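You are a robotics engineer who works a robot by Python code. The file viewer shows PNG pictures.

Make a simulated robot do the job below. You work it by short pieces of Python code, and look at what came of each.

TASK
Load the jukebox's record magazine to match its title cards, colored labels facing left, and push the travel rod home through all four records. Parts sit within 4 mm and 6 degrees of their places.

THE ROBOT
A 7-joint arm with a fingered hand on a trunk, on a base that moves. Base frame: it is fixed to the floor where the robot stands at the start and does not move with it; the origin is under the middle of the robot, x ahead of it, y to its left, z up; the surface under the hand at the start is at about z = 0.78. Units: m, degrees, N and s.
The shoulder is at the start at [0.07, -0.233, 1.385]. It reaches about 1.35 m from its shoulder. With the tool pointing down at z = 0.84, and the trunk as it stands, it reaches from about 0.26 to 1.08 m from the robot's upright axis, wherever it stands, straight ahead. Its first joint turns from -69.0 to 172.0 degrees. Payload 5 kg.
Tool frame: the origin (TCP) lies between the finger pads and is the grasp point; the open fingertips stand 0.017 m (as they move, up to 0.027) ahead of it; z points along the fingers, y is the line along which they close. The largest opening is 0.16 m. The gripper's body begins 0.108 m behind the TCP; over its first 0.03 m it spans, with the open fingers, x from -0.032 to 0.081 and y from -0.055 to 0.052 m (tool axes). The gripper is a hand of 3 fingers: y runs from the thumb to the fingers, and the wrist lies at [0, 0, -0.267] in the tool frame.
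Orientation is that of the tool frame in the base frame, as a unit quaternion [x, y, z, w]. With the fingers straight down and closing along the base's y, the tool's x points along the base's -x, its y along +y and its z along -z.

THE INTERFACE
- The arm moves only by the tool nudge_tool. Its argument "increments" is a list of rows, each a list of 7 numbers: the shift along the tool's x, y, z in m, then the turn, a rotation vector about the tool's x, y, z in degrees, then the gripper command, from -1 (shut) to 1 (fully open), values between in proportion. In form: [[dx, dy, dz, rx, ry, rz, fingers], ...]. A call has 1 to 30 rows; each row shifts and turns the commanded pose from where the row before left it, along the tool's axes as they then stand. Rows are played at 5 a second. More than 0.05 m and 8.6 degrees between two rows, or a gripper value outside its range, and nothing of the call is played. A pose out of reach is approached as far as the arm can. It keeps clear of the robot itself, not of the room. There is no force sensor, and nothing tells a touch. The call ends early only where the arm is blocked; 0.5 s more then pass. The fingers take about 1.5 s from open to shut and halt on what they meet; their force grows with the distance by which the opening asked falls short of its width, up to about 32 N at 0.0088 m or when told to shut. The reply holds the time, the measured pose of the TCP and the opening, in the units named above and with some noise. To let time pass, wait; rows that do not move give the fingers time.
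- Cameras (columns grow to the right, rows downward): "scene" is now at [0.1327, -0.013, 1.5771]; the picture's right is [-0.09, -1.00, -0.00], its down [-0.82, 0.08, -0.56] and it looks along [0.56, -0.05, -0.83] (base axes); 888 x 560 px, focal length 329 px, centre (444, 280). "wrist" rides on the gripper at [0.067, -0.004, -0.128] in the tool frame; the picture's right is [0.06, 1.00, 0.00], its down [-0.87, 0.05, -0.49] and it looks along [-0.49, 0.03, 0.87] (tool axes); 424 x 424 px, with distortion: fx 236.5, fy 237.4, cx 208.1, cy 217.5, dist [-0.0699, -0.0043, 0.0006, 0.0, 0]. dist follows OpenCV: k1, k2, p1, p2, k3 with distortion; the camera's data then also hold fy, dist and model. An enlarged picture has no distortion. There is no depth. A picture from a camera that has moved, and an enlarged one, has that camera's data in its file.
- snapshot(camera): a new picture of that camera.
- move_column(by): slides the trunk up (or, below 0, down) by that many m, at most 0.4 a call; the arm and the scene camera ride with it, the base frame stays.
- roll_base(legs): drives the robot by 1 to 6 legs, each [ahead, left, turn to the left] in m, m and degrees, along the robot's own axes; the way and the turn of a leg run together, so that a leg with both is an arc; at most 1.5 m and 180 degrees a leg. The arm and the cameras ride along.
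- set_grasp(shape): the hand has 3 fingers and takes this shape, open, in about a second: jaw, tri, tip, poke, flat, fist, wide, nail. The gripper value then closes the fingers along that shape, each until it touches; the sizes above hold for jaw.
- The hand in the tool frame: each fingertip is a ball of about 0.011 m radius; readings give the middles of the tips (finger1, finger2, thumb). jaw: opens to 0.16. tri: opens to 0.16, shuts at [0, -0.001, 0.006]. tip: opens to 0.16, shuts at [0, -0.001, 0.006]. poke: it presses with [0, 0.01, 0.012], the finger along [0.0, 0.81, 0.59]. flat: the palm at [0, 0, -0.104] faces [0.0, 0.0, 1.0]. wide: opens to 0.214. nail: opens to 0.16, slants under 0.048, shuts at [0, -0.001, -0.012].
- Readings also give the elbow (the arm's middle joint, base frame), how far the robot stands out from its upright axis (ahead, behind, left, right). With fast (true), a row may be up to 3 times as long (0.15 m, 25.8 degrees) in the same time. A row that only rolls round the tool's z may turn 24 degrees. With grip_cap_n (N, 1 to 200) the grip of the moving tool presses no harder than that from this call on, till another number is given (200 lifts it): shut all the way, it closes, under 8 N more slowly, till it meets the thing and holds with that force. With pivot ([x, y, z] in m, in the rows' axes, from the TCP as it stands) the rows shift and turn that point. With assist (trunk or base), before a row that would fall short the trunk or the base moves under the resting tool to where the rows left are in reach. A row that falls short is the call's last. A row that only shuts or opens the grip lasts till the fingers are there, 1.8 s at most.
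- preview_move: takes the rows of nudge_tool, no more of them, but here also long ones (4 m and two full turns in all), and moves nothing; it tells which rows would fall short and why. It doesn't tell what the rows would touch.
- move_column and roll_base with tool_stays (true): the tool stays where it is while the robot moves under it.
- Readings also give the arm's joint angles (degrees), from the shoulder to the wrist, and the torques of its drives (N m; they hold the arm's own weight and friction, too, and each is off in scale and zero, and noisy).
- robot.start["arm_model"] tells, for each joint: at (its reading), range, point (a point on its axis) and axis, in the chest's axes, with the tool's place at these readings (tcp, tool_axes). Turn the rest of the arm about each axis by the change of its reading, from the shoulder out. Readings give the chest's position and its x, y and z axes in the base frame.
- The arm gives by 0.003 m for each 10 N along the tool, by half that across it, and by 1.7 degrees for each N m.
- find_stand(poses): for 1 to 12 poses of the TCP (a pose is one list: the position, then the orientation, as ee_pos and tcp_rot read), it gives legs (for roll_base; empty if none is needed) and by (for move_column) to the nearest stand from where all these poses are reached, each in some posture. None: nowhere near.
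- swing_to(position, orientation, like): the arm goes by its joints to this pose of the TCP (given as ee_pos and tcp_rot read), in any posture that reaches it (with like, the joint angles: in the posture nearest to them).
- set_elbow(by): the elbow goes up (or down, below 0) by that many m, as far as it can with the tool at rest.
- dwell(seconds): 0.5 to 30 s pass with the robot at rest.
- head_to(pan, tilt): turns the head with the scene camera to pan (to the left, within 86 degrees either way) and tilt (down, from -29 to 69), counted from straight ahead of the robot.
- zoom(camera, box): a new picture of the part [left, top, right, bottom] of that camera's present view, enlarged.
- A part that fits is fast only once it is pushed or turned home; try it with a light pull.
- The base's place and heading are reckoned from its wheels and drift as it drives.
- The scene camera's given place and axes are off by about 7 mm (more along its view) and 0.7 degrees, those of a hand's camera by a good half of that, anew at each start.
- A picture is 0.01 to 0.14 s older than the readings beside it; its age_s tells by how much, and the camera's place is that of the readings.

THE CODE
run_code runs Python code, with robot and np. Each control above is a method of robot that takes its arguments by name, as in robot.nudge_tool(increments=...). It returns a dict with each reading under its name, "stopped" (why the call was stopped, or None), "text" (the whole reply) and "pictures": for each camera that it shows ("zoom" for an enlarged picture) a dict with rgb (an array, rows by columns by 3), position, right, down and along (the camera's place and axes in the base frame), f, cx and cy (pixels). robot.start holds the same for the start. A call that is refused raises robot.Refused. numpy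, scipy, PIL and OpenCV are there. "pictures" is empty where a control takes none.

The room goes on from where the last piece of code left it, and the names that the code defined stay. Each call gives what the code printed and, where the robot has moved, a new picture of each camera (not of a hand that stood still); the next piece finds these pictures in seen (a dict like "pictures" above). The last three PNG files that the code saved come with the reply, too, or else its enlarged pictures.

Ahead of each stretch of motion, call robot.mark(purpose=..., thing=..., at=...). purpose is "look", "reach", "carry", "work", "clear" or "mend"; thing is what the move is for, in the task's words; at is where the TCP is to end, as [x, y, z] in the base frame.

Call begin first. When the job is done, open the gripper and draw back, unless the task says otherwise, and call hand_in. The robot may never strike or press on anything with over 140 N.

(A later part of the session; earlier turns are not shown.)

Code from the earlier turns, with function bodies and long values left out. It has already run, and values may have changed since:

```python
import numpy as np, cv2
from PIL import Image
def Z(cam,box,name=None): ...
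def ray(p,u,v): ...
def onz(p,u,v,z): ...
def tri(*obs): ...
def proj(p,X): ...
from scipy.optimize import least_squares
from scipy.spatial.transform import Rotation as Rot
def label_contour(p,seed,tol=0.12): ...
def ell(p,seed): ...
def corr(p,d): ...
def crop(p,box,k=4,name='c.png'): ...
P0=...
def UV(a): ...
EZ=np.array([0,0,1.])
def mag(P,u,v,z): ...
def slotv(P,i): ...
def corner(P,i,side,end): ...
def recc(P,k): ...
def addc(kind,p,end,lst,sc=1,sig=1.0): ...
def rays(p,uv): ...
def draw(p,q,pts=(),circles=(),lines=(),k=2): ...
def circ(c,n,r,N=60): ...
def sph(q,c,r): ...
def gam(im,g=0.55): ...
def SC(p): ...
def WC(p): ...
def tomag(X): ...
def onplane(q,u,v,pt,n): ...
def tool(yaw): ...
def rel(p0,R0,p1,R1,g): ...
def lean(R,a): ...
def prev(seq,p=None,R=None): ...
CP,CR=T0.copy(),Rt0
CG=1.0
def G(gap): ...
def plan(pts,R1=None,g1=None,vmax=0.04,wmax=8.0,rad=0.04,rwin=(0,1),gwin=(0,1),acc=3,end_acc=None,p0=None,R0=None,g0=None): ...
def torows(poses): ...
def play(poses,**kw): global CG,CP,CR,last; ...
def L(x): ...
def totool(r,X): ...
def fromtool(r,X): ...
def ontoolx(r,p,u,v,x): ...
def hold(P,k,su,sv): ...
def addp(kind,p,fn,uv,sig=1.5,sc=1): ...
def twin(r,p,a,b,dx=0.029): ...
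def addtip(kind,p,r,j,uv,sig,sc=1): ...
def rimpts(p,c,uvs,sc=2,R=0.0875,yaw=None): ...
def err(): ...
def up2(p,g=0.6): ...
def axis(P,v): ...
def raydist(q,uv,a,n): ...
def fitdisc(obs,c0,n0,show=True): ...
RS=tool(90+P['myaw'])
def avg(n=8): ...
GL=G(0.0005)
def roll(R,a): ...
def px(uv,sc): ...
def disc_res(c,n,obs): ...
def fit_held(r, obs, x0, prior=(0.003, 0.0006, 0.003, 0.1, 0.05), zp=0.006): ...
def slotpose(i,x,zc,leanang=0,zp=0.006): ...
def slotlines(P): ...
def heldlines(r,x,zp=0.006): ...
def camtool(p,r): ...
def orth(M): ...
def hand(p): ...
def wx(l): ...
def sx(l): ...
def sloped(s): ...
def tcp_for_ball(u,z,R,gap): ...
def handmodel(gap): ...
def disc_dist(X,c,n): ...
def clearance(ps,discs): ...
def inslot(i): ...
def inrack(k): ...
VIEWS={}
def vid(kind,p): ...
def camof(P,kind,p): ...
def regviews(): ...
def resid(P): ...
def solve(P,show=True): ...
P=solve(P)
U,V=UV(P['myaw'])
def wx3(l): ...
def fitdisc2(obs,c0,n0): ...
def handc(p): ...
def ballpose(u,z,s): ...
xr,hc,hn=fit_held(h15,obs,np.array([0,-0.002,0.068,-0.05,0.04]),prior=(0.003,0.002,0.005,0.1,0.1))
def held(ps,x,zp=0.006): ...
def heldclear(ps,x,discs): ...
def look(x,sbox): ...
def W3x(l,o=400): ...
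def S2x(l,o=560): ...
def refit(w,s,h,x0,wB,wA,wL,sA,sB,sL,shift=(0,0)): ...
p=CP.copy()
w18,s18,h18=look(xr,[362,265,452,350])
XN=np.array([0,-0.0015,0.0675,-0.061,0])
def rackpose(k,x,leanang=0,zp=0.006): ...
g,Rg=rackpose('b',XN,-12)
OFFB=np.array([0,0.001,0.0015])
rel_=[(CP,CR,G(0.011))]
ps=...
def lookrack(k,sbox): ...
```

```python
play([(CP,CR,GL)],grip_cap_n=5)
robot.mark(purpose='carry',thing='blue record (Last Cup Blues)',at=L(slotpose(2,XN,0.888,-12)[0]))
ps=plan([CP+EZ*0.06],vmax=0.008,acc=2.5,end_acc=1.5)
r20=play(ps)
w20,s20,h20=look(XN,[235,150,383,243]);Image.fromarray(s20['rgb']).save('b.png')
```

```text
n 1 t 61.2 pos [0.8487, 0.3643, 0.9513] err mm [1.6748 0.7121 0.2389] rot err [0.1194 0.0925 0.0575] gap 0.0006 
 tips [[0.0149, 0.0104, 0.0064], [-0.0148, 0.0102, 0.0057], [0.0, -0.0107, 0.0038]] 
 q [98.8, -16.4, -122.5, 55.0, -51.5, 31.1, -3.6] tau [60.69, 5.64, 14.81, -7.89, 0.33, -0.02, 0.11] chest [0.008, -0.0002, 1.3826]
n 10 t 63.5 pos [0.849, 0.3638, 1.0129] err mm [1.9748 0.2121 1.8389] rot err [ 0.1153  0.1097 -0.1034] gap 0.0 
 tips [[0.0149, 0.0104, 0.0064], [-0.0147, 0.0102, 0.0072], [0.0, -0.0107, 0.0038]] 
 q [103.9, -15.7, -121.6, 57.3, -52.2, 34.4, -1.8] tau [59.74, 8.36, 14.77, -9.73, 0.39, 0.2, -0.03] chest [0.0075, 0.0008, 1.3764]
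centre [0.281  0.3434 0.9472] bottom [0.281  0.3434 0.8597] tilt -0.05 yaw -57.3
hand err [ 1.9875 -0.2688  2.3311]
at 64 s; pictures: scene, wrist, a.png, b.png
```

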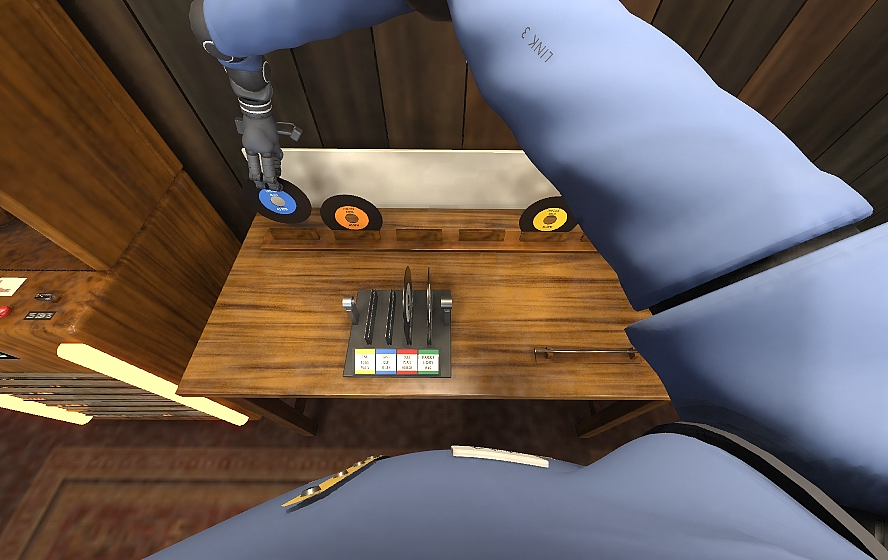

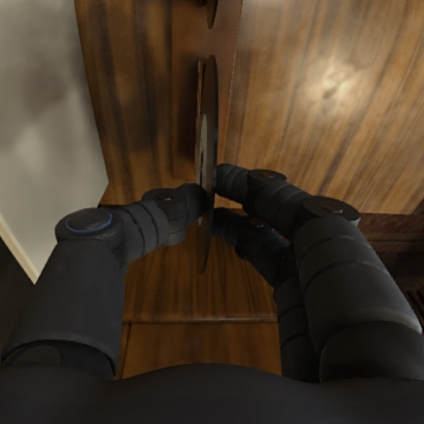

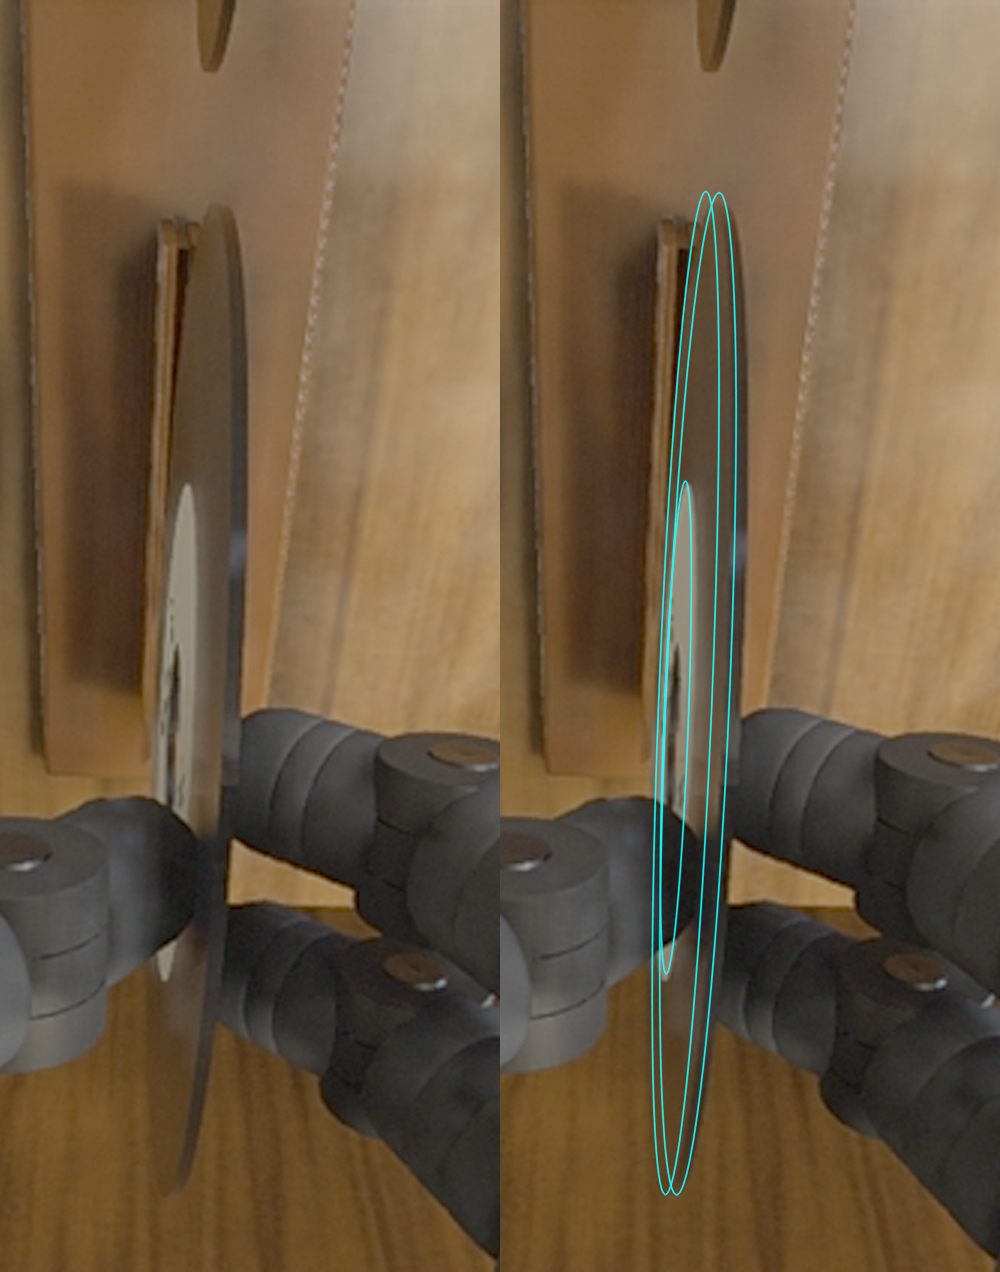

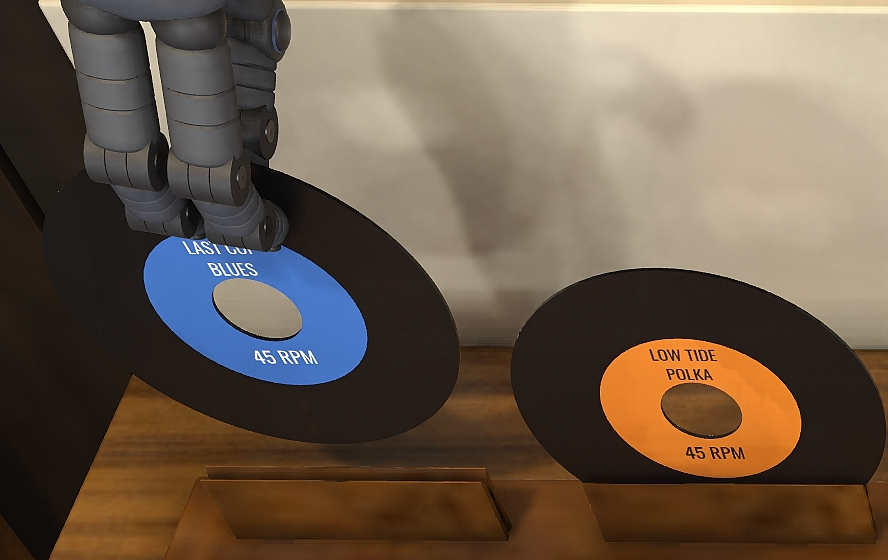

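```python
q=WC(w20);qs=SC(s20)
obs=[(q,W3x([(214,205),(196,245),(184,330),(152,1000),(153,1100),(170,1195)]),0.0875,-0.001,0.8),(q,W3x([(240,250),(247,360),(246,560),(240,720),(229,880),(217,1040),(197,1150)]),0.0875,0.001,0.7),(q,W3x([(187,484),(165,981),(197,600)]),P['rl'],-0.001,0.7),
     (qs,np.array([(460,355),(340,443),(170,398)],float),0.0875,0.001,4),(qs,np.array([(145,277),(367,337),(300,385)],float),P['rl'],0.001,4)]
xb,hc,hn=fit_held(h20,obs,XN,prior=(0.003,0.002,0.003,0.1,0.1));heldlines(h20,xb)
cw=fromtool(h20,hc);nw=Rot.from_quat(h20['tcp_rot']).apply(hn)
a=onplane(qs,285,357,cw,nw);b=onplane(qs,233,270,cw,nw);d=Rot.from_quat(h20['tcp_rot']).inv().apply(a-b);spin=np.degrees(np.arctan2(d[0],d[2]));print('spin',spin)
pre,Rp=slotpose(2,xb,0.936,-spin);seat,_=slotpose(2,xb,0.888,-spin);print(pre,seat,np.degrees((RS.inv()*Rp).as_rotvec()))
OFF=np.array([0.0005,0.0016,0.0012])
a=mag(P,0.21,0.31,1.06);c_=pre+EZ*0.07+U*0.02+V*0.005
ps=plan([a,c_-OFF,pre-OFF],Rp,rad=[0.05,0.055],rwin=(0.06,0.78),vmax=0.028,wmax=6,acc=4,end_acc=4)
print(len(ps),robot.preview_move(increments=torows(ps))['text'].split('\n')[0])
ringL=(axis(P,0.12)+EZ*(0.015-0.0875),V)
print(np.hstack([heldclear(ps,xb,[inslot(3),(recc(P,'b')-V*0.19,U),ringL]),clearance(ps,[inslot(3)])]))
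```

```text
rms 0.84 x [-0.0005 -0.0005  0.0674 -0.0702  0.0058] tilt [-4.0195  0.3317] sd [0.0005 0.0002 0.001  0.003  0.0024]
centre [0.2805 0.3439 0.9474] bottom [0.2812 0.3439 0.8599] tilt -0.49 yaw -57.29
spin 14.018241072085385
[0.5249 0.0887 1.0015] [0.5249 0.0887 0.9535] [ -3.9493 -14.0133  -0.7962]
25 every row is in reach
[[ 0.3389  0.0234  0.2478  0.2747  0.3427  0.9477  0.363   0.9933]
 [ 0.3326  0.0256  0.2413  0.2658  0.3402  0.9542  0.3593  0.9998]
 [ 0.3225  0.035   0.231   0.2517  0.3362  0.9645  0.3534  1.0101]
 [ 0.3063  0.0548  0.214   0.2332  0.3288  0.9775  0.3415  1.0231]
 [ 0.2858  0.0762  0.1932  0.2142  0.3159  0.988   0.3249  1.0335]
 [ 0.2655  0.0911  0.1727  0.1992  0.3005  0.9935  0.3076  1.0389]
 [ 0.2465  0.0986  0.1534  0.1873  0.2841  0.9956  0.2906  1.0409]
 [ 0.2294  0.1004  0.1357  0.1772  0.2678  0.9962  0.2751  1.0414]
 [ 0.2142  0.0984  0.1197  0.1675  0.2521  0.9968  0.2618  1.0419]
 [ 0.2008  0.0942  0.1049  0.158   0.2366  0.9973  0.2503  1.0424]
 [ 0.1888  0.0892  0.0913  0.1486  0.2212  0.9979  0.2405  1.0429]
 [ 0.1779  0.0853  0.0788  0.139   0.2056  0.9985  0.2322  1.0434]
 [ 0.1678  0.0838  0.0668  0.1293  0.1898  0.999   0.218   1.044 ]
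 [ 0.1582  0.0853  0.0556  0.1191  0.1735  0.9996  0.2013  1.0445]
 [ 0.1486  0.0904  0.0449  0.1083  0.1565  1.0002  0.1852  1.045 ]
 [ 0.1383  0.0983  0.0358  0.0966  0.1383  1.0009  0.1694  1.0456]
 [ 0.1266  0.1096  0.0307  0.0834  0.1184  1.0016  0.1516  1.0463]
 [ 0.1124  0.1253  0.0356  0.0682  0.0959  1.0024  0.1323  1.0471]
 [ 0.0962  0.1442  0.0505  0.0525  0.0732  1.0032  0.1144  1.0478]
 [ 0.0761  0.1635  0.0683  0.0363  0.0521  1.0003  0.0968  1.045 ]
 [ 0.0592  0.1799  0.0838  0.0207  0.0352  0.9873  0.0755  1.0319]
 [ 0.0506  0.1893  0.0923  0.0097  0.0267  0.9671  0.0541  1.0118]
 [ 0.0483  0.1932  0.0946  0.004   0.0244  0.9502  0.0401  0.9948]
 [ 0.0476  0.1955  0.0954  0.0009  0.0236  0.9393  0.0328  0.984 ]
 [ 0.0472  0.1964  0.0957 -0.0003  0.0233  0.9348  0.03    0.9795]]
at 64 s; pictures: scene, wrist
```

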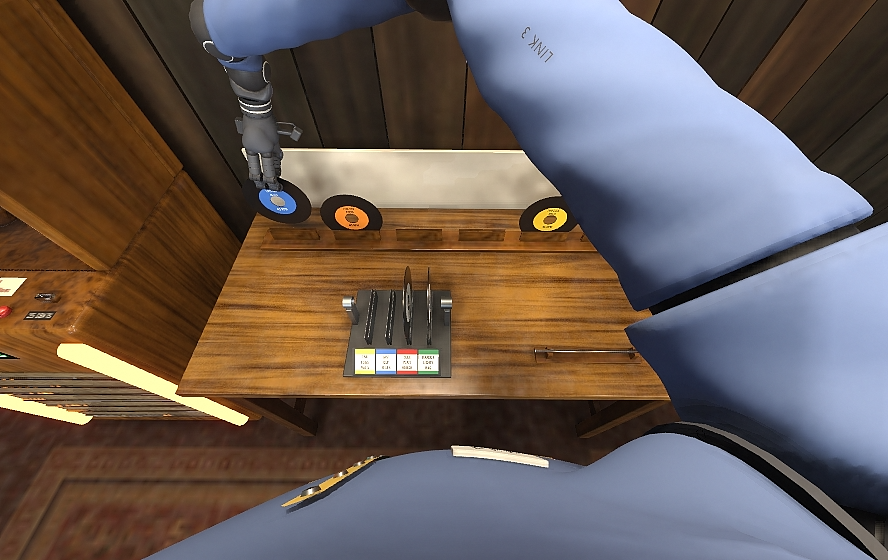

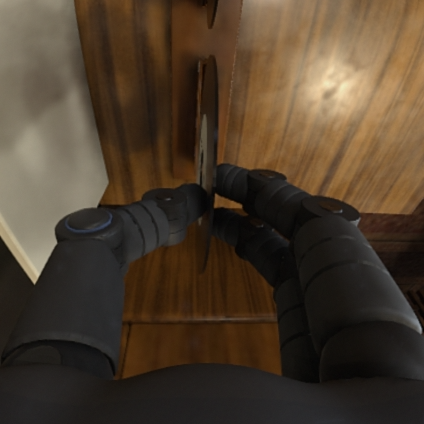

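```python
pre,Rp=slotpose(2,xb,0.937,-12.5)
c_=pre+EZ*0.07+U*0.02+V*0.005
ps=plan([mag(P,0.21,0.31,1.06),c_-OFF,pre-OFF],Rp,rad=[0.05,0.055],rwin=(0.06,0.78),vmax=0.028,wmax=6,acc=4,end_acc=4)
r21=play(ps)
w21,s21,h21=look(xb,[344,265,434,350])
```

```text
n 24 t 69.3 pos [0.5258, 0.0897, 1.0037] err mm [-0.3474  2.8091  2.0149] rot err [-0.1281 -0.0751 -0.2046] gap 0.0 
 tips [[0.0149, 0.0104, 0.0064], [-0.0156, 0.009, 0.0053], [0.0, -0.0107, 0.0038]] 
 q [106.6, 7.8, -109.9, 130.2, -70.5, -11.0, 124.9] tau [46.54, 3.7, 17.51, -1.42, -0.43, -0.23, 0.01] chest [0.0052, -0.0027, 1.3799]
centre [-0.0007  0.023   0.937 ] bottom [-0.0007  0.0227  0.8496] tilt -0.22 yaw 0.18
hand err [-0.4227  0.0541  1.2274]
at 69 s; pictures: scene, wrist, a.png, b.png
```

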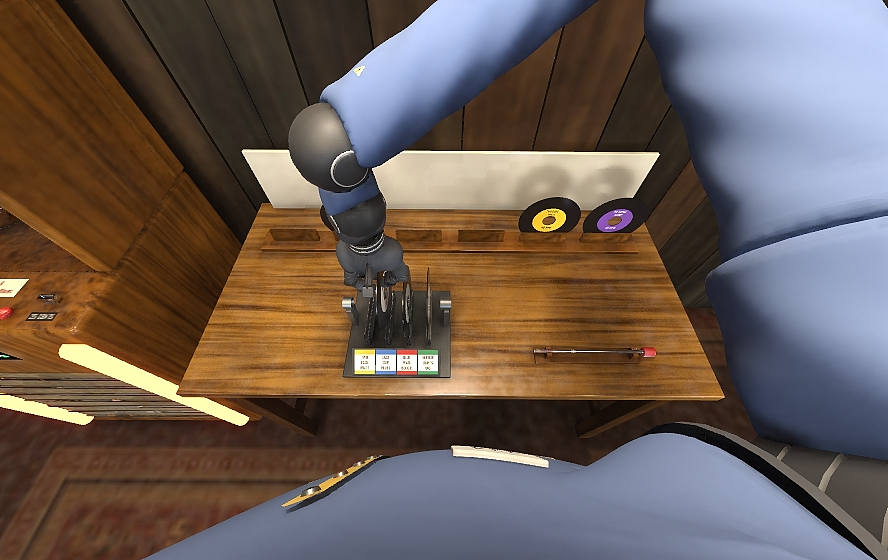

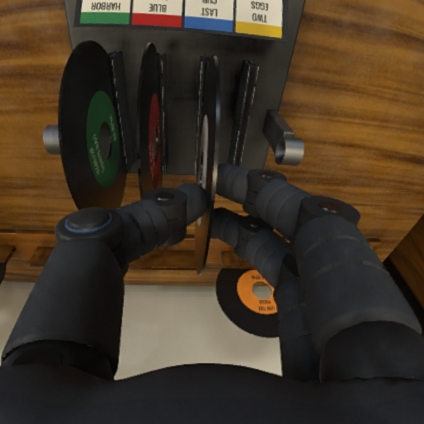

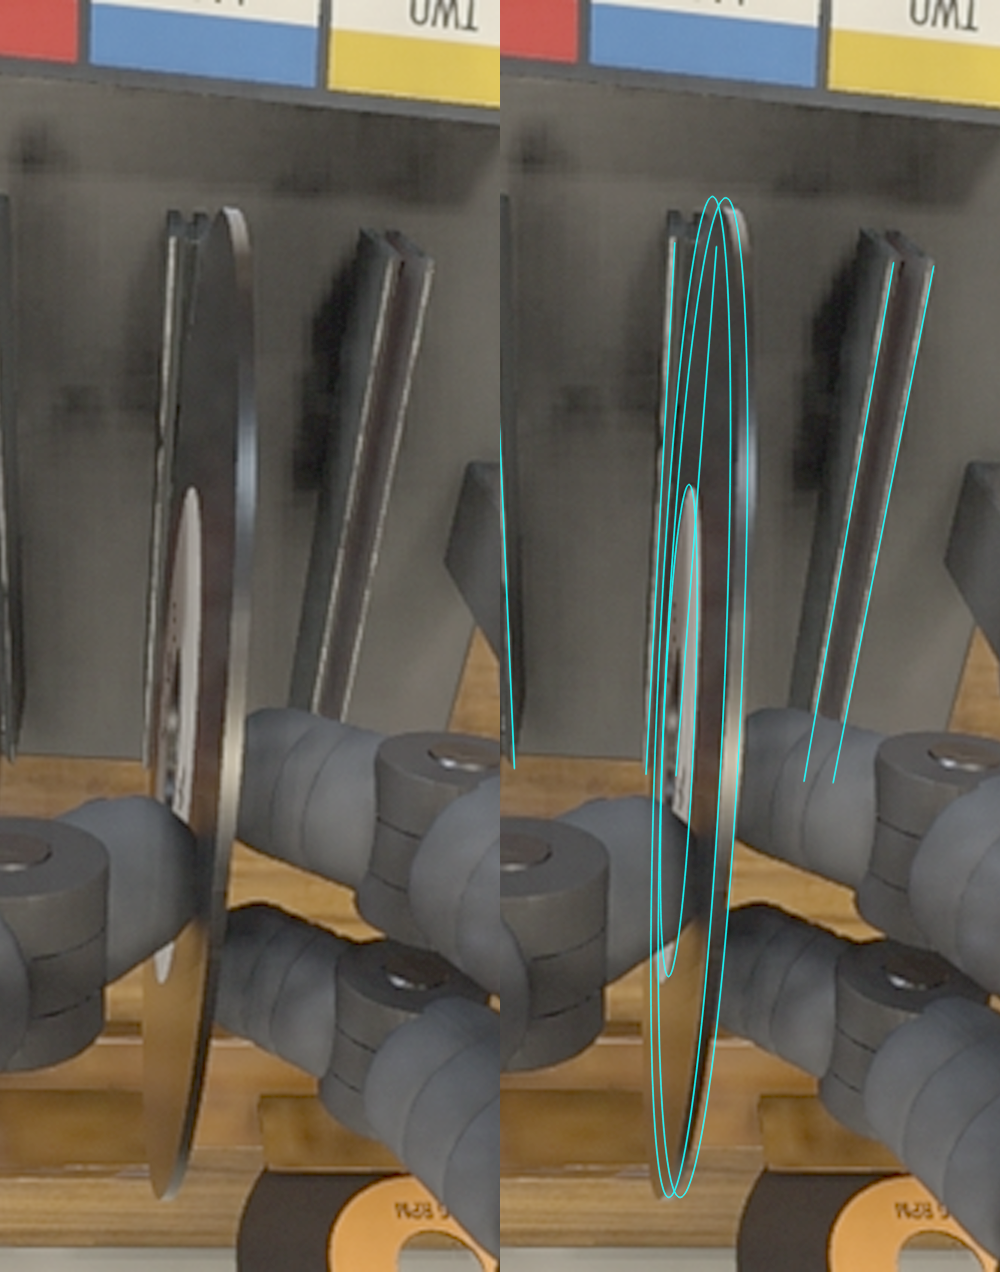

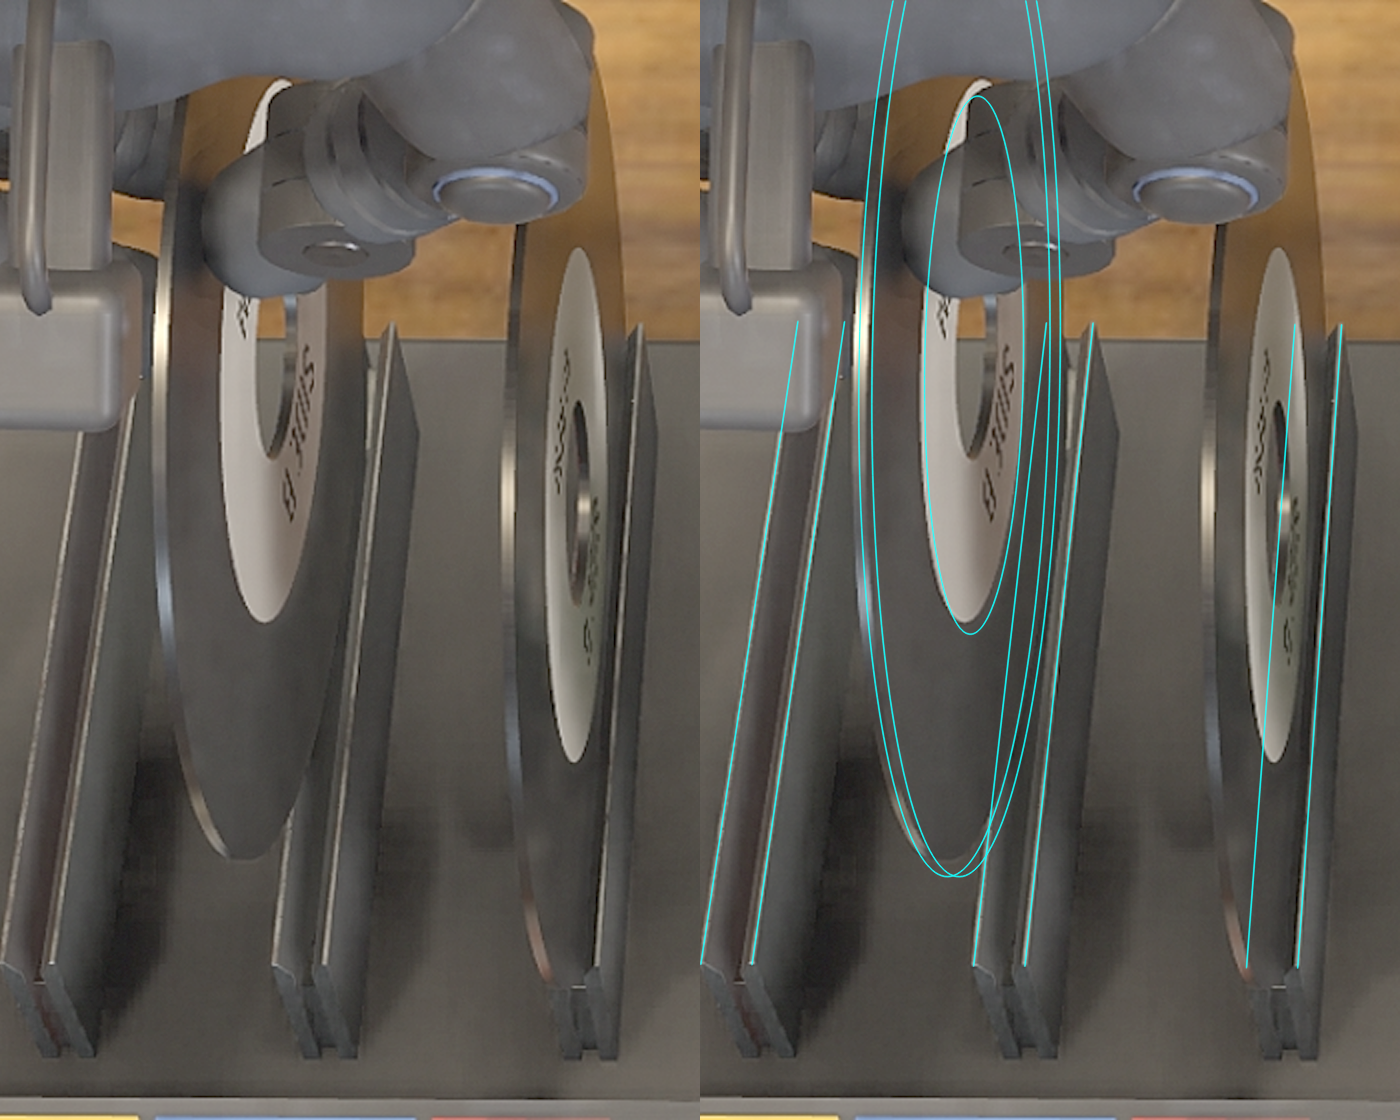

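```python
def localview(p,pts,lines=()):
    j,key=vid('w',p)
    if j is None: j=VIEWS[key]=len(VIEWS)
    def res(d):
        for i in range(6): P['V%d_%d'%(j,i)]=d[i];P0['V%d_%d'%(j,i)]=0.
        q=WC(p);r=list(d[:3]/0.9)+list(d[3:]/0.08)
        for X,uv in pts: r+=list((proj(q,X)[0]-uv)/0.5)
        for (A,B),uv in lines:
            a,b=proj(q,np.array([A,B]));t=(b-a)/np.linalg.norm(b-a);e=uv-a;r.append((t[0]*e[1]-t[1]*e[0])/0.4)
        return r
    s=least_squares(res,np.zeros(6),diff_step=None);res(s.x);print('view delta',s.x,'rms',np.sqrt(np.mean(s.fun**2)))
def sl(i,s): return (corner(P,i,s,-1),corner(P,i,s,1))
localview(w21,[(corner(P,2,-1,-1),W3x([(172,240)])[0]),(corner(P,1,-1,-1),W3x([(392,260)])[0]),(corner(P,1,1,-1),W3x([(432,264)])[0])],
 [(sl(1,-1),W3x([(313,712)])[0]),(sl(1,1),W3x([(343,716)])[0]),(sl(2,-1),W3x([(146,760)])[0])])
h21=handc(w21)
xb2=refit(w21,s21,h21,xb,[(225,208),(203,260),(186,360),(143,1020),(145,1130),(163,1198)],[(251,260),(257,380),(255,520),(246,720),(227,880),(213,1030),(190,1160)],[(192,486),(163,983),(202,600)],
  [(153,330),(155,560),(173,720),(200,825),(230,859)],[(362,300),(365,380),(335,660),(298,805)],[(265,622),(284,79),(220,380),(326,320)])
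```

```text
view delta [ 0.3055  0.3557 -0.0882 -0.0189  0.0186 -0.0012] rms 0.42019068858482306
rms 0.9 x [-0.002  -0.0007  0.0664 -0.0731  0.028 ] tilt [-4.1908  1.6057] sd [0.0004 0.0003 0.0013 0.0018 0.0024]
centre [0.0008 0.0229 0.9387] bottom [0.0008 0.0228 0.8512] tilt -0.1 yaw 1.44
at 69 s; pictures: b.png
```

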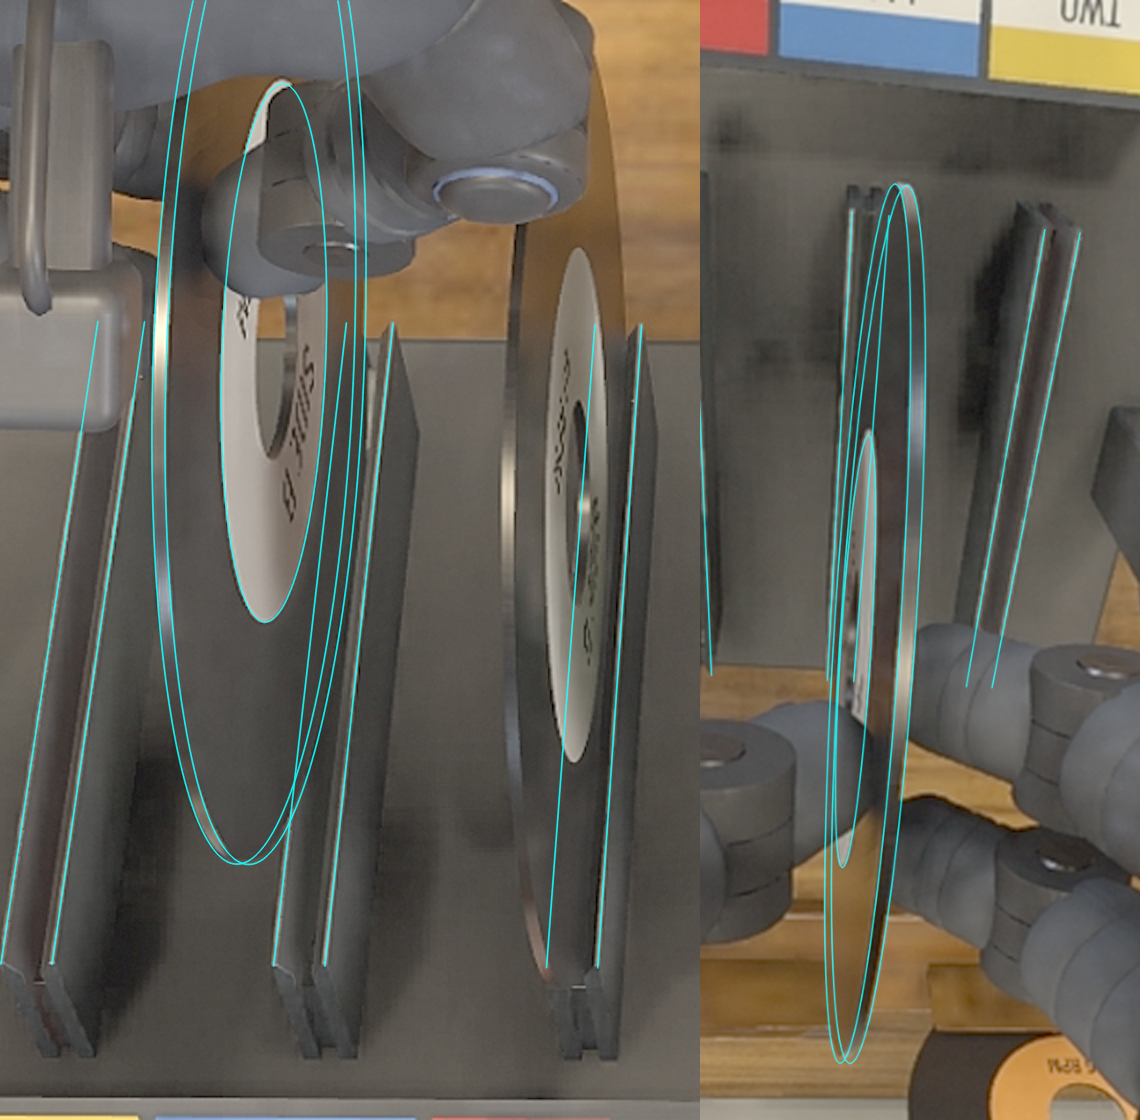

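```python
p=CP.copy();R0_=CR
def ins(dv,dyaw,dz,du=0,dv_end=None):
    p=CP.copy();out=[];dv_end=dv if dv_end is None else dv_end
    for f,z in zip([0.6,1,1,1,1,1,1,1],[0.003,0.008,0.016,0.026,0.036,dz-0.007,dz-0.002,dz]):
        k=np.clip((z-0.016)/(dz-0.02),0,1)
        out.append((p+V*(dv*f+(dv_end-dv)*k)+U*du*f-EZ*z,Rot.from_rotvec(EZ*np.radians(dyaw*f))*CR,CG))
    return out
r22=play(ins(0.0028,1.6,0.0495,-0.0005))
w22,s22,h22=look(xb2,[344,265,434,350])
print(clearance([(h22['ee_pos'],CR,G(g)) for g in (0,0.008,0.012,0.016,0.02)],[inslot(3)]))
```

```text
n 8 t 71.2 pos [0.5255, 0.0915, 0.954] err mm [-0.4147  1.7743  1.8149] rot err [-0.1648  0.0041 -0.4188] gap 0.0 
 tips [[0.0149, 0.0104, 0.0064], [-0.0156, 0.009, 0.0053], [0.0, -0.0107, 0.0038]] 
 q [102.5, 6.9, -113.2, 128.3, -69.0, -16.0, 122.2] tau [47.25, 3.63, 16.88, 0.57, -0.42, -0.6, 0.0] chest [0.0054, -0.0027, 1.3801]
centre [0.0016 0.0272 0.8888] bottom [0.0016 0.0272 0.8013] tilt 0.04 yaw 0.13
hand err [1.2755 1.1868 1.2457]
[[ 0.0049  0.933 ]
 [ 0.0022  0.9334]
 [ 0.0009  0.9336]
 [-0.0004  0.9338]
 [-0.0016  0.9341]]
at 71 s; pictures: scene, wrist, a.png, b.png
```

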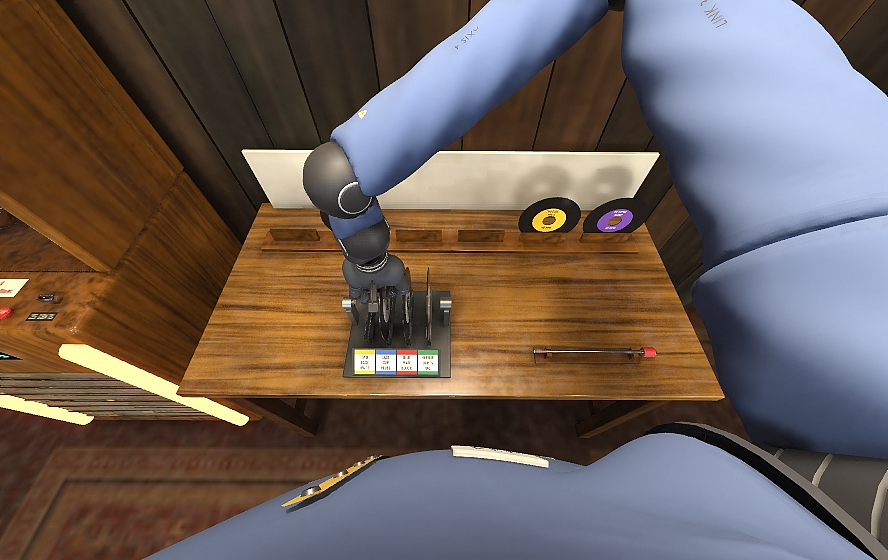

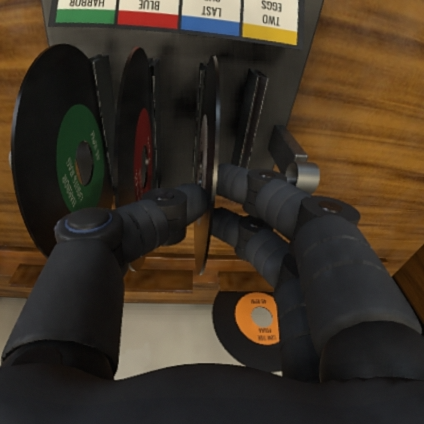

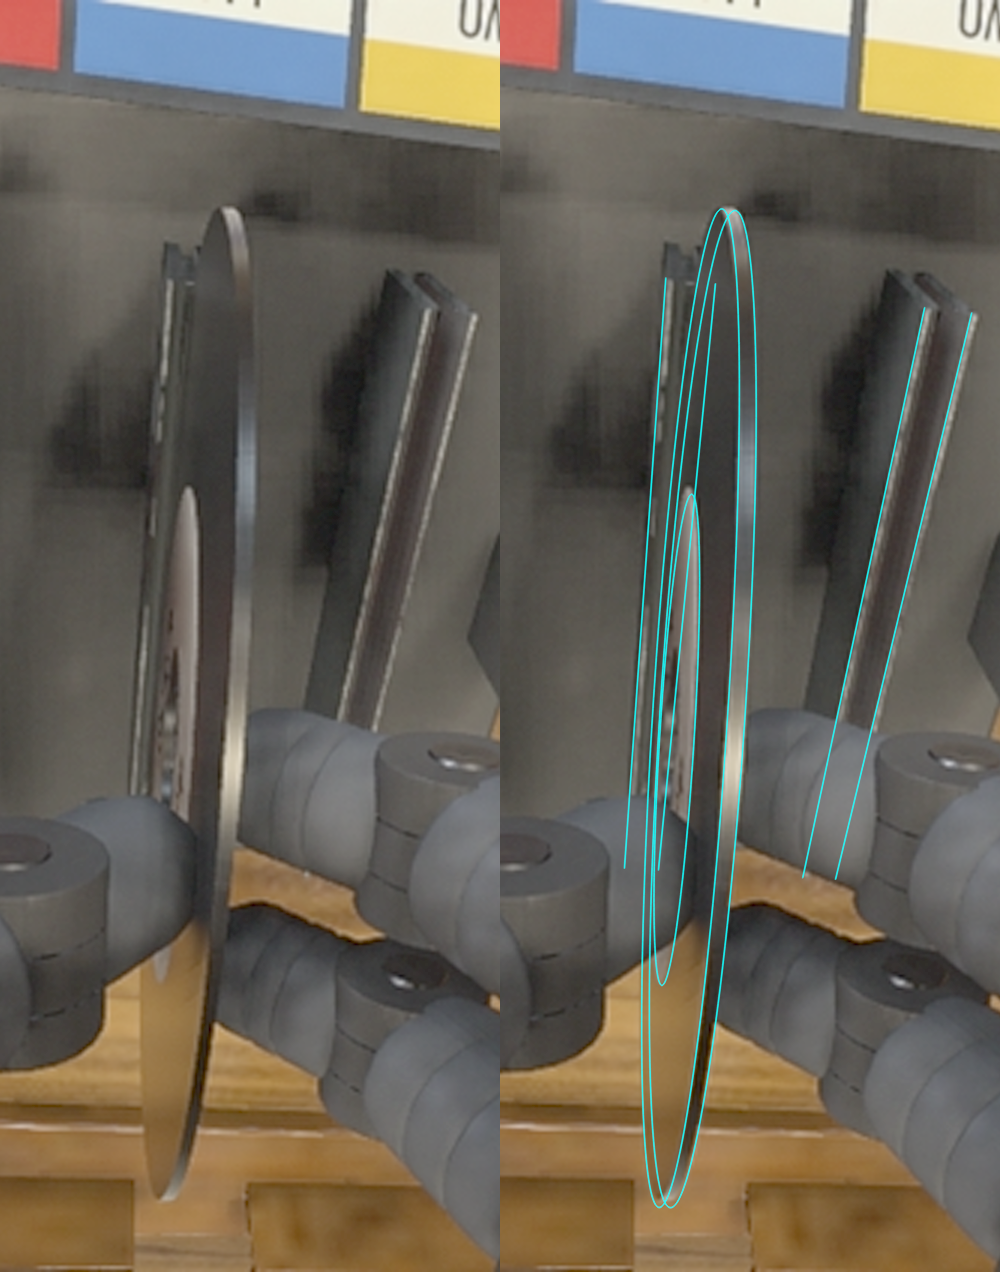

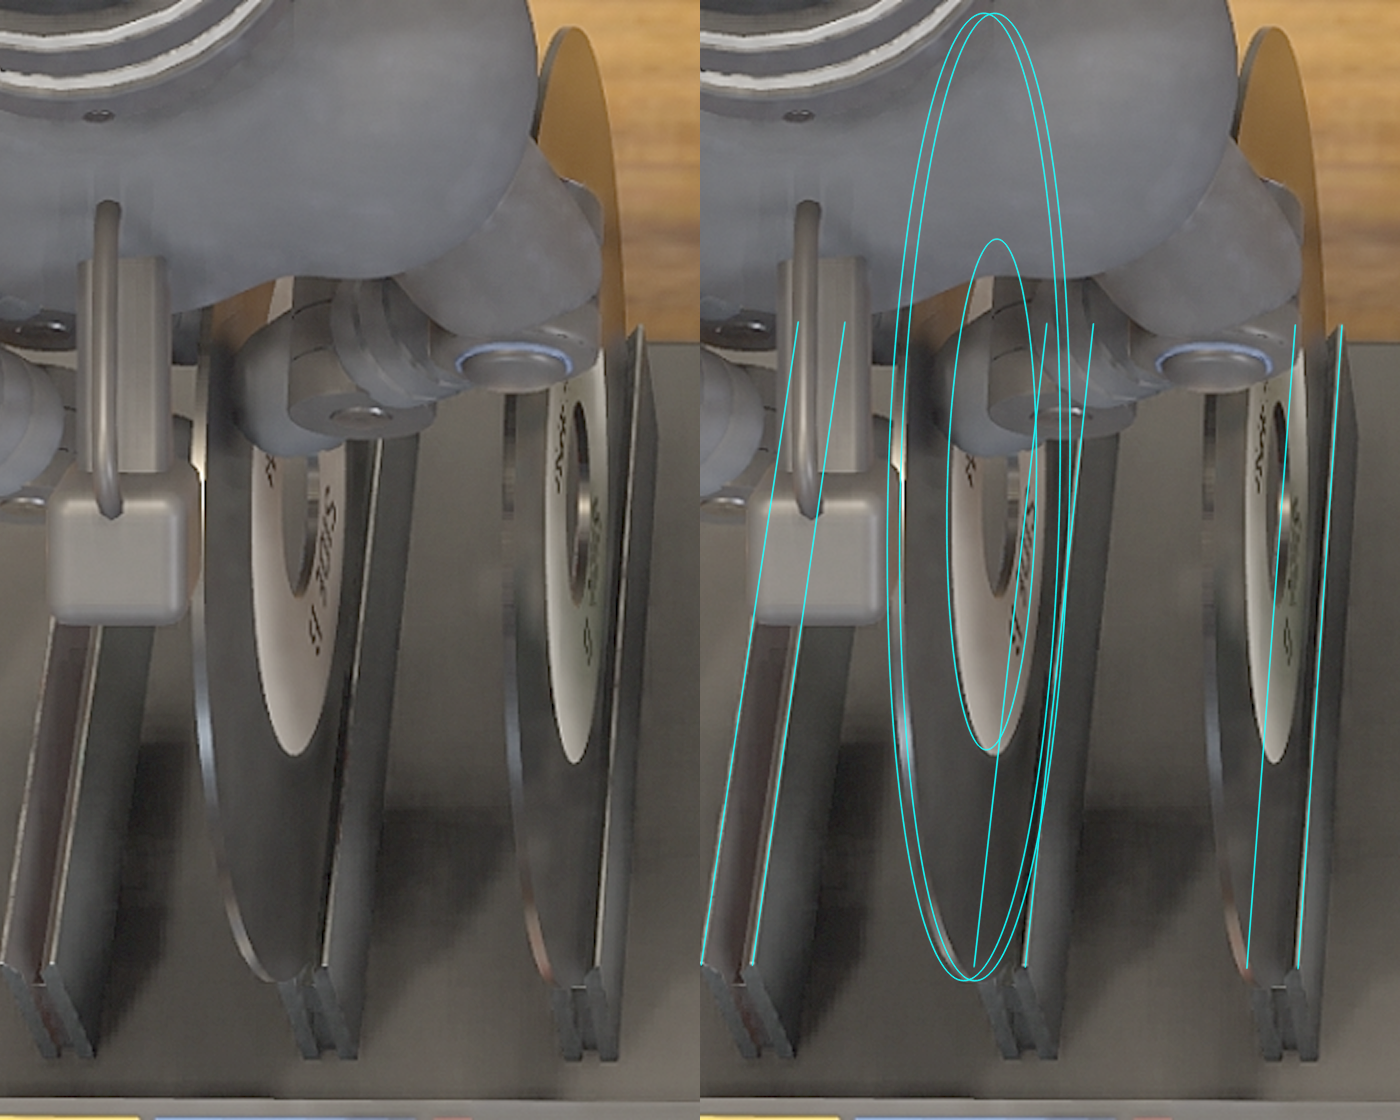

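```python
g,Rg=rackpose('y',XN,0);print(g,tomag(g))
OFFY=np.array([0.0007,0.001,0.001])
rel_=[(CP,CR,G(0.011))]
ps=plan([CP+EZ*0.085+V*0.001,g+EZ*0.085,g-OFFY],Rg,G(0.032),rad=[0.04,0.045],rwin=(0.1,0.82),gwin=(0.1,0.5),g0=G(0.011),acc=3,end_acc=4,vmax=0.044)
t=robot.preview_move(increments=torows(rel_+ps))['text'].split('\n')[0];print(len(ps),t)
cl_=clearance(ps,[inslot(4),inslot(3),inslot(2),inrack('y'),(recc(P,'y')-V*0.19,U)]);print(cl_.min(0),cl_[:5])
assert t.startswith('every') and cl_[3:,:5].min()>0.01
robot.mark(purpose='clear',thing='blue record (Last Cup Blues)',at=L(ps[2][0]))
play(rel_+ps[:3])
robot.mark(purpose='reach',thing='yellow record (Two Eggs Waltz)',at=L(g))
r23=play(ps[3:])
w23,s23,h23=lookrack('y',[480,160,628,253])
s23m=Z('scene',[335,255,483,348],'c.png')
```

```text
[ 0.7761 -0.3756  0.954 ] [ 0.2771 -0.4134  0.954 ]
20 every row is in reach
[0.0406 0.0058 0.0037 0.0145 0.0895 0.9353] [[0.0406 0.0058 0.0037 0.4191 0.566  0.9422]
 [0.0582 0.0202 0.0048 0.4251 0.5709 0.9663]
 [0.0775 0.0403 0.0325 0.4295 0.5733 1.0034]
 [0.0619 0.0462 0.0465 0.3954 0.5375 1.0176]
 [0.0515 0.0442 0.067  0.3523 0.4937 1.0179]]
n 4 t 73.4 pos [0.5316, 0.0868, 1.0236] err mm [2.4158 2.1908 0.3203] rot err [ 0.0705  0.0374 -0.454 ] gap 0.0101 
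 tips [[0.015, 0.016, 0.0059], [-0.0147, 0.0164, 0.0057], [0.0002, -0.0177, 0.0057]] 
 q [108.3, 9.2, -108.8, 130.6, -70.1, -8.9, 122.3] tau [46.39, 4.01, 16.75, -1.71, -0.43, -0.31, -0.03] chest [0.0054, -0.0027, 1.3801]
n 17 t 77.8 pos [0.7746, -0.3753, 0.9549] err mm [-0.7925  1.2845  1.8596] rot err [-0.0122 -0.0802 -0.125 ] gap 0.031 
 tips [[0.0154, 0.0256, 0.0067], [-0.0147, 0.0272, 0.0077], [0.0001, -0.028, 0.0056]] 
 q [108.2, 44.8, -127.3, 96.9, -66.5, 12.3, -34.6] tau [52.25, -7.55, 19.67, -4.15, -0.4, 0.22, -0.02] chest [0.0069, -0.0061, 1.3846]
hand err [-1.9134  0.8424  2.2855] record centre in tool [-0.0005 -0.0067  0.0687]
at 78 s; pictures: scene, wrist, b.png, a.png, c.png
```

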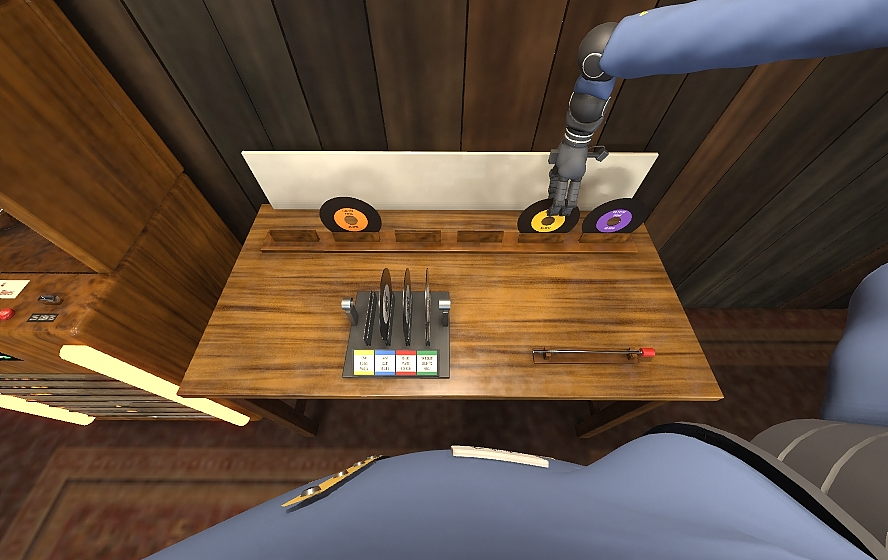

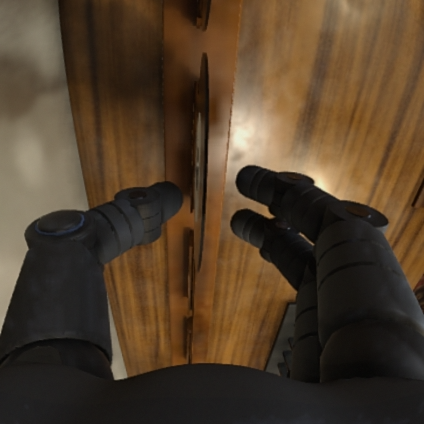

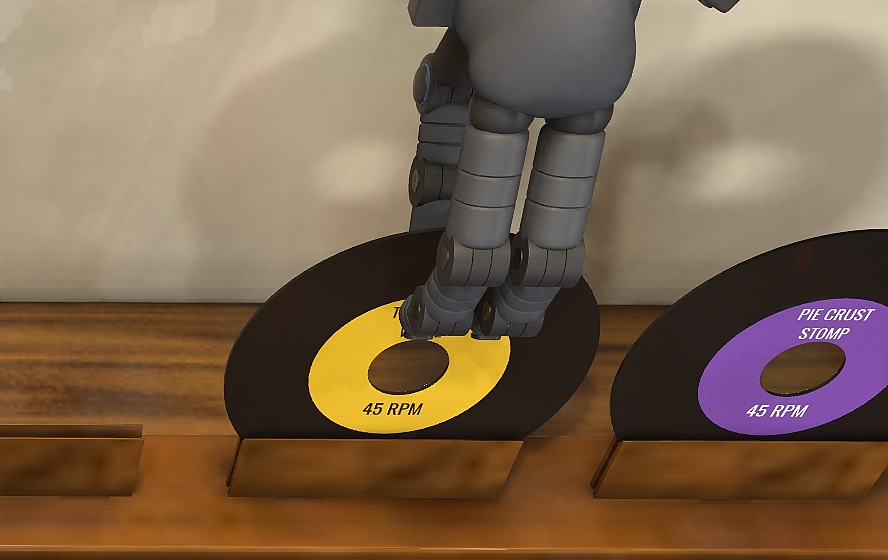

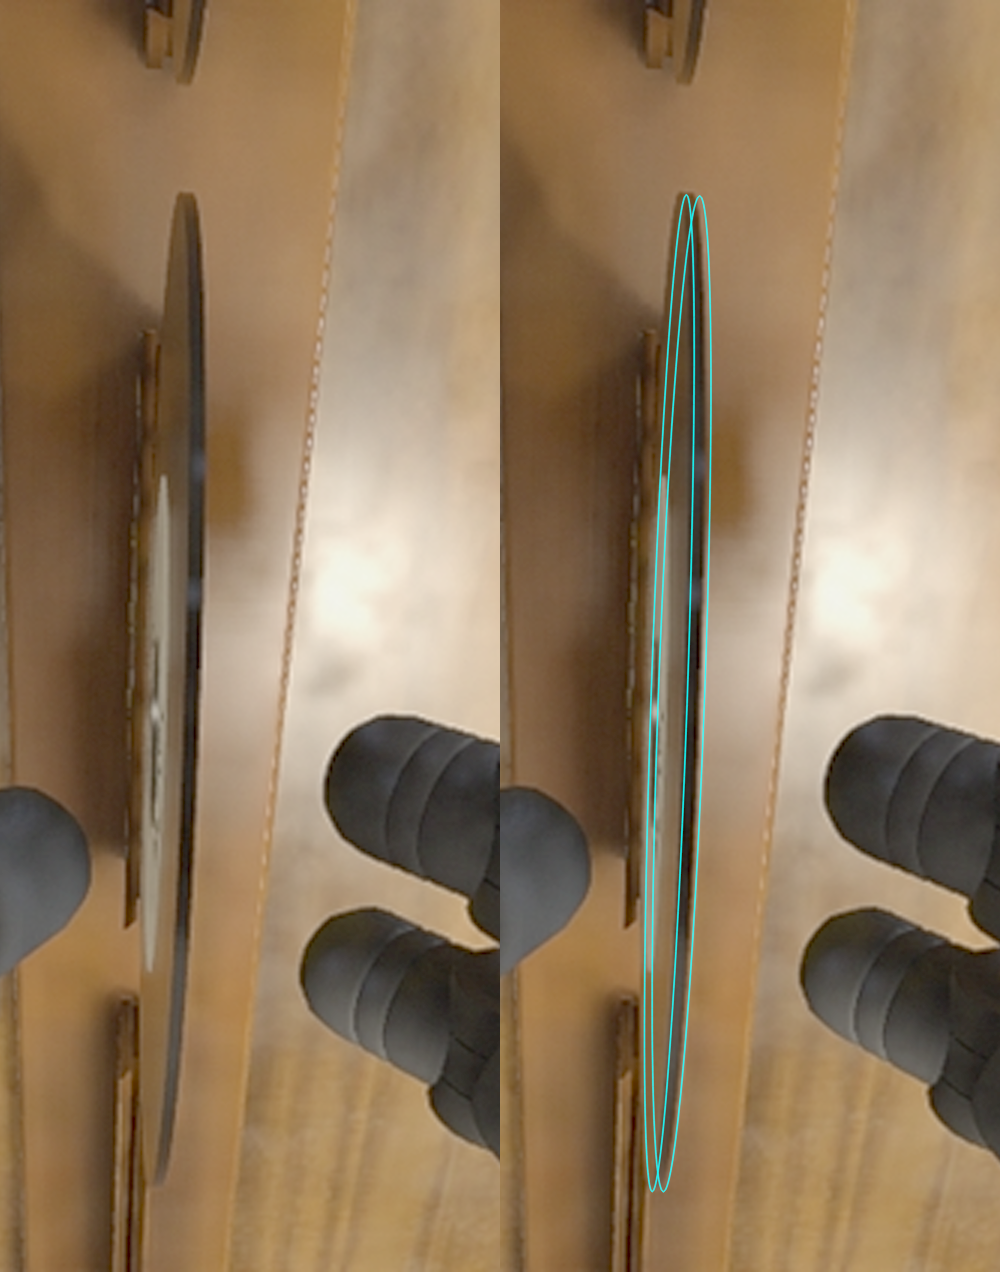

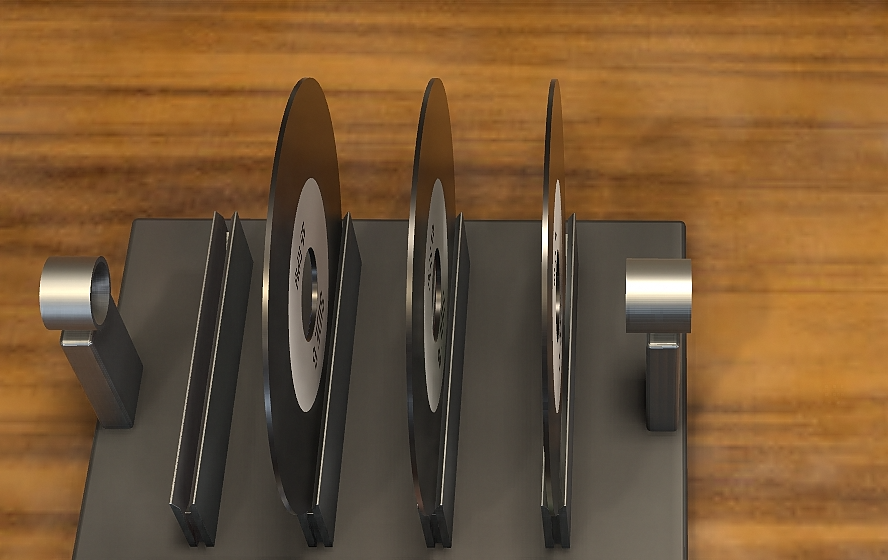

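```python
rod1=Z('scene',[520,325,600,375]);rod2=Z('scene',[590,328,670,378]);rod0=Z('scene',[520,310,668,403])
t=CP+U*0.0038
play([(t,CR,G(0.02)),(t,CR,GL)],grip_cap_n=5)
robot.mark(purpose='carry',thing='yellow record (Two Eggs Waltz)',at=L(slotpose(1,XN,0.888,0)[0]))
r24=play(plan([CP+EZ*0.06],vmax=0.008,acc=2.5,end_acc=1.5))
w24,s24,h24=look(XN,[480,150,628,243]);Image.fromarray(s24['rgb']).save('b.png')
```

```text
n 2 t 79.5 pos [0.7784, -0.3762, 0.9539] err mm [-0.7755  0.7442  0.8596] rot err [-0.0122 -0.0802 -0.125 ] gap 0.0002 
 tips [[0.0152, 0.0091, 0.0062], [-0.0153, 0.0094, 0.0067], [0.0, -0.0126, 0.0047]] 
 q [108.0, 44.6, -127.2, 96.3, -66.5, 12.5, -34.9] tau [51.7, -6.71, 17.32, -3.24, -0.27, 0.07, -0.14] chest [0.007, -0.0061, 1.3846]
n 10 t 81.8 pos [0.7786, -0.3748, 1.0137] err mm [-0.5755  2.1442  0.6596] rot err [-0.0248 -0.2419 -0.2871] gap 0.0002 
 tips [[0.0145, 0.0085, 0.0069], [-0.0145, 0.008, 0.0057], [0.0, -0.0126, 0.0047]] 
 q [111.9, 45.3, -125.5, 97.4, -70.7, 15.0, -35.1] tau [50.23, -8.83, 18.78, -3.56, -0.32, 0.22, -0.14] chest [0.0068, -0.006, 1.3846]
centre [ 0.282  -0.4146  0.9449] bottom [ 0.2824 -0.4146  0.8574] tilt -0.27 yaw -57.29
hand err [ 0.2336 -0.2591 -0.4495]
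at 82 s; pictures: scene, wrist, a.png, b.png
```

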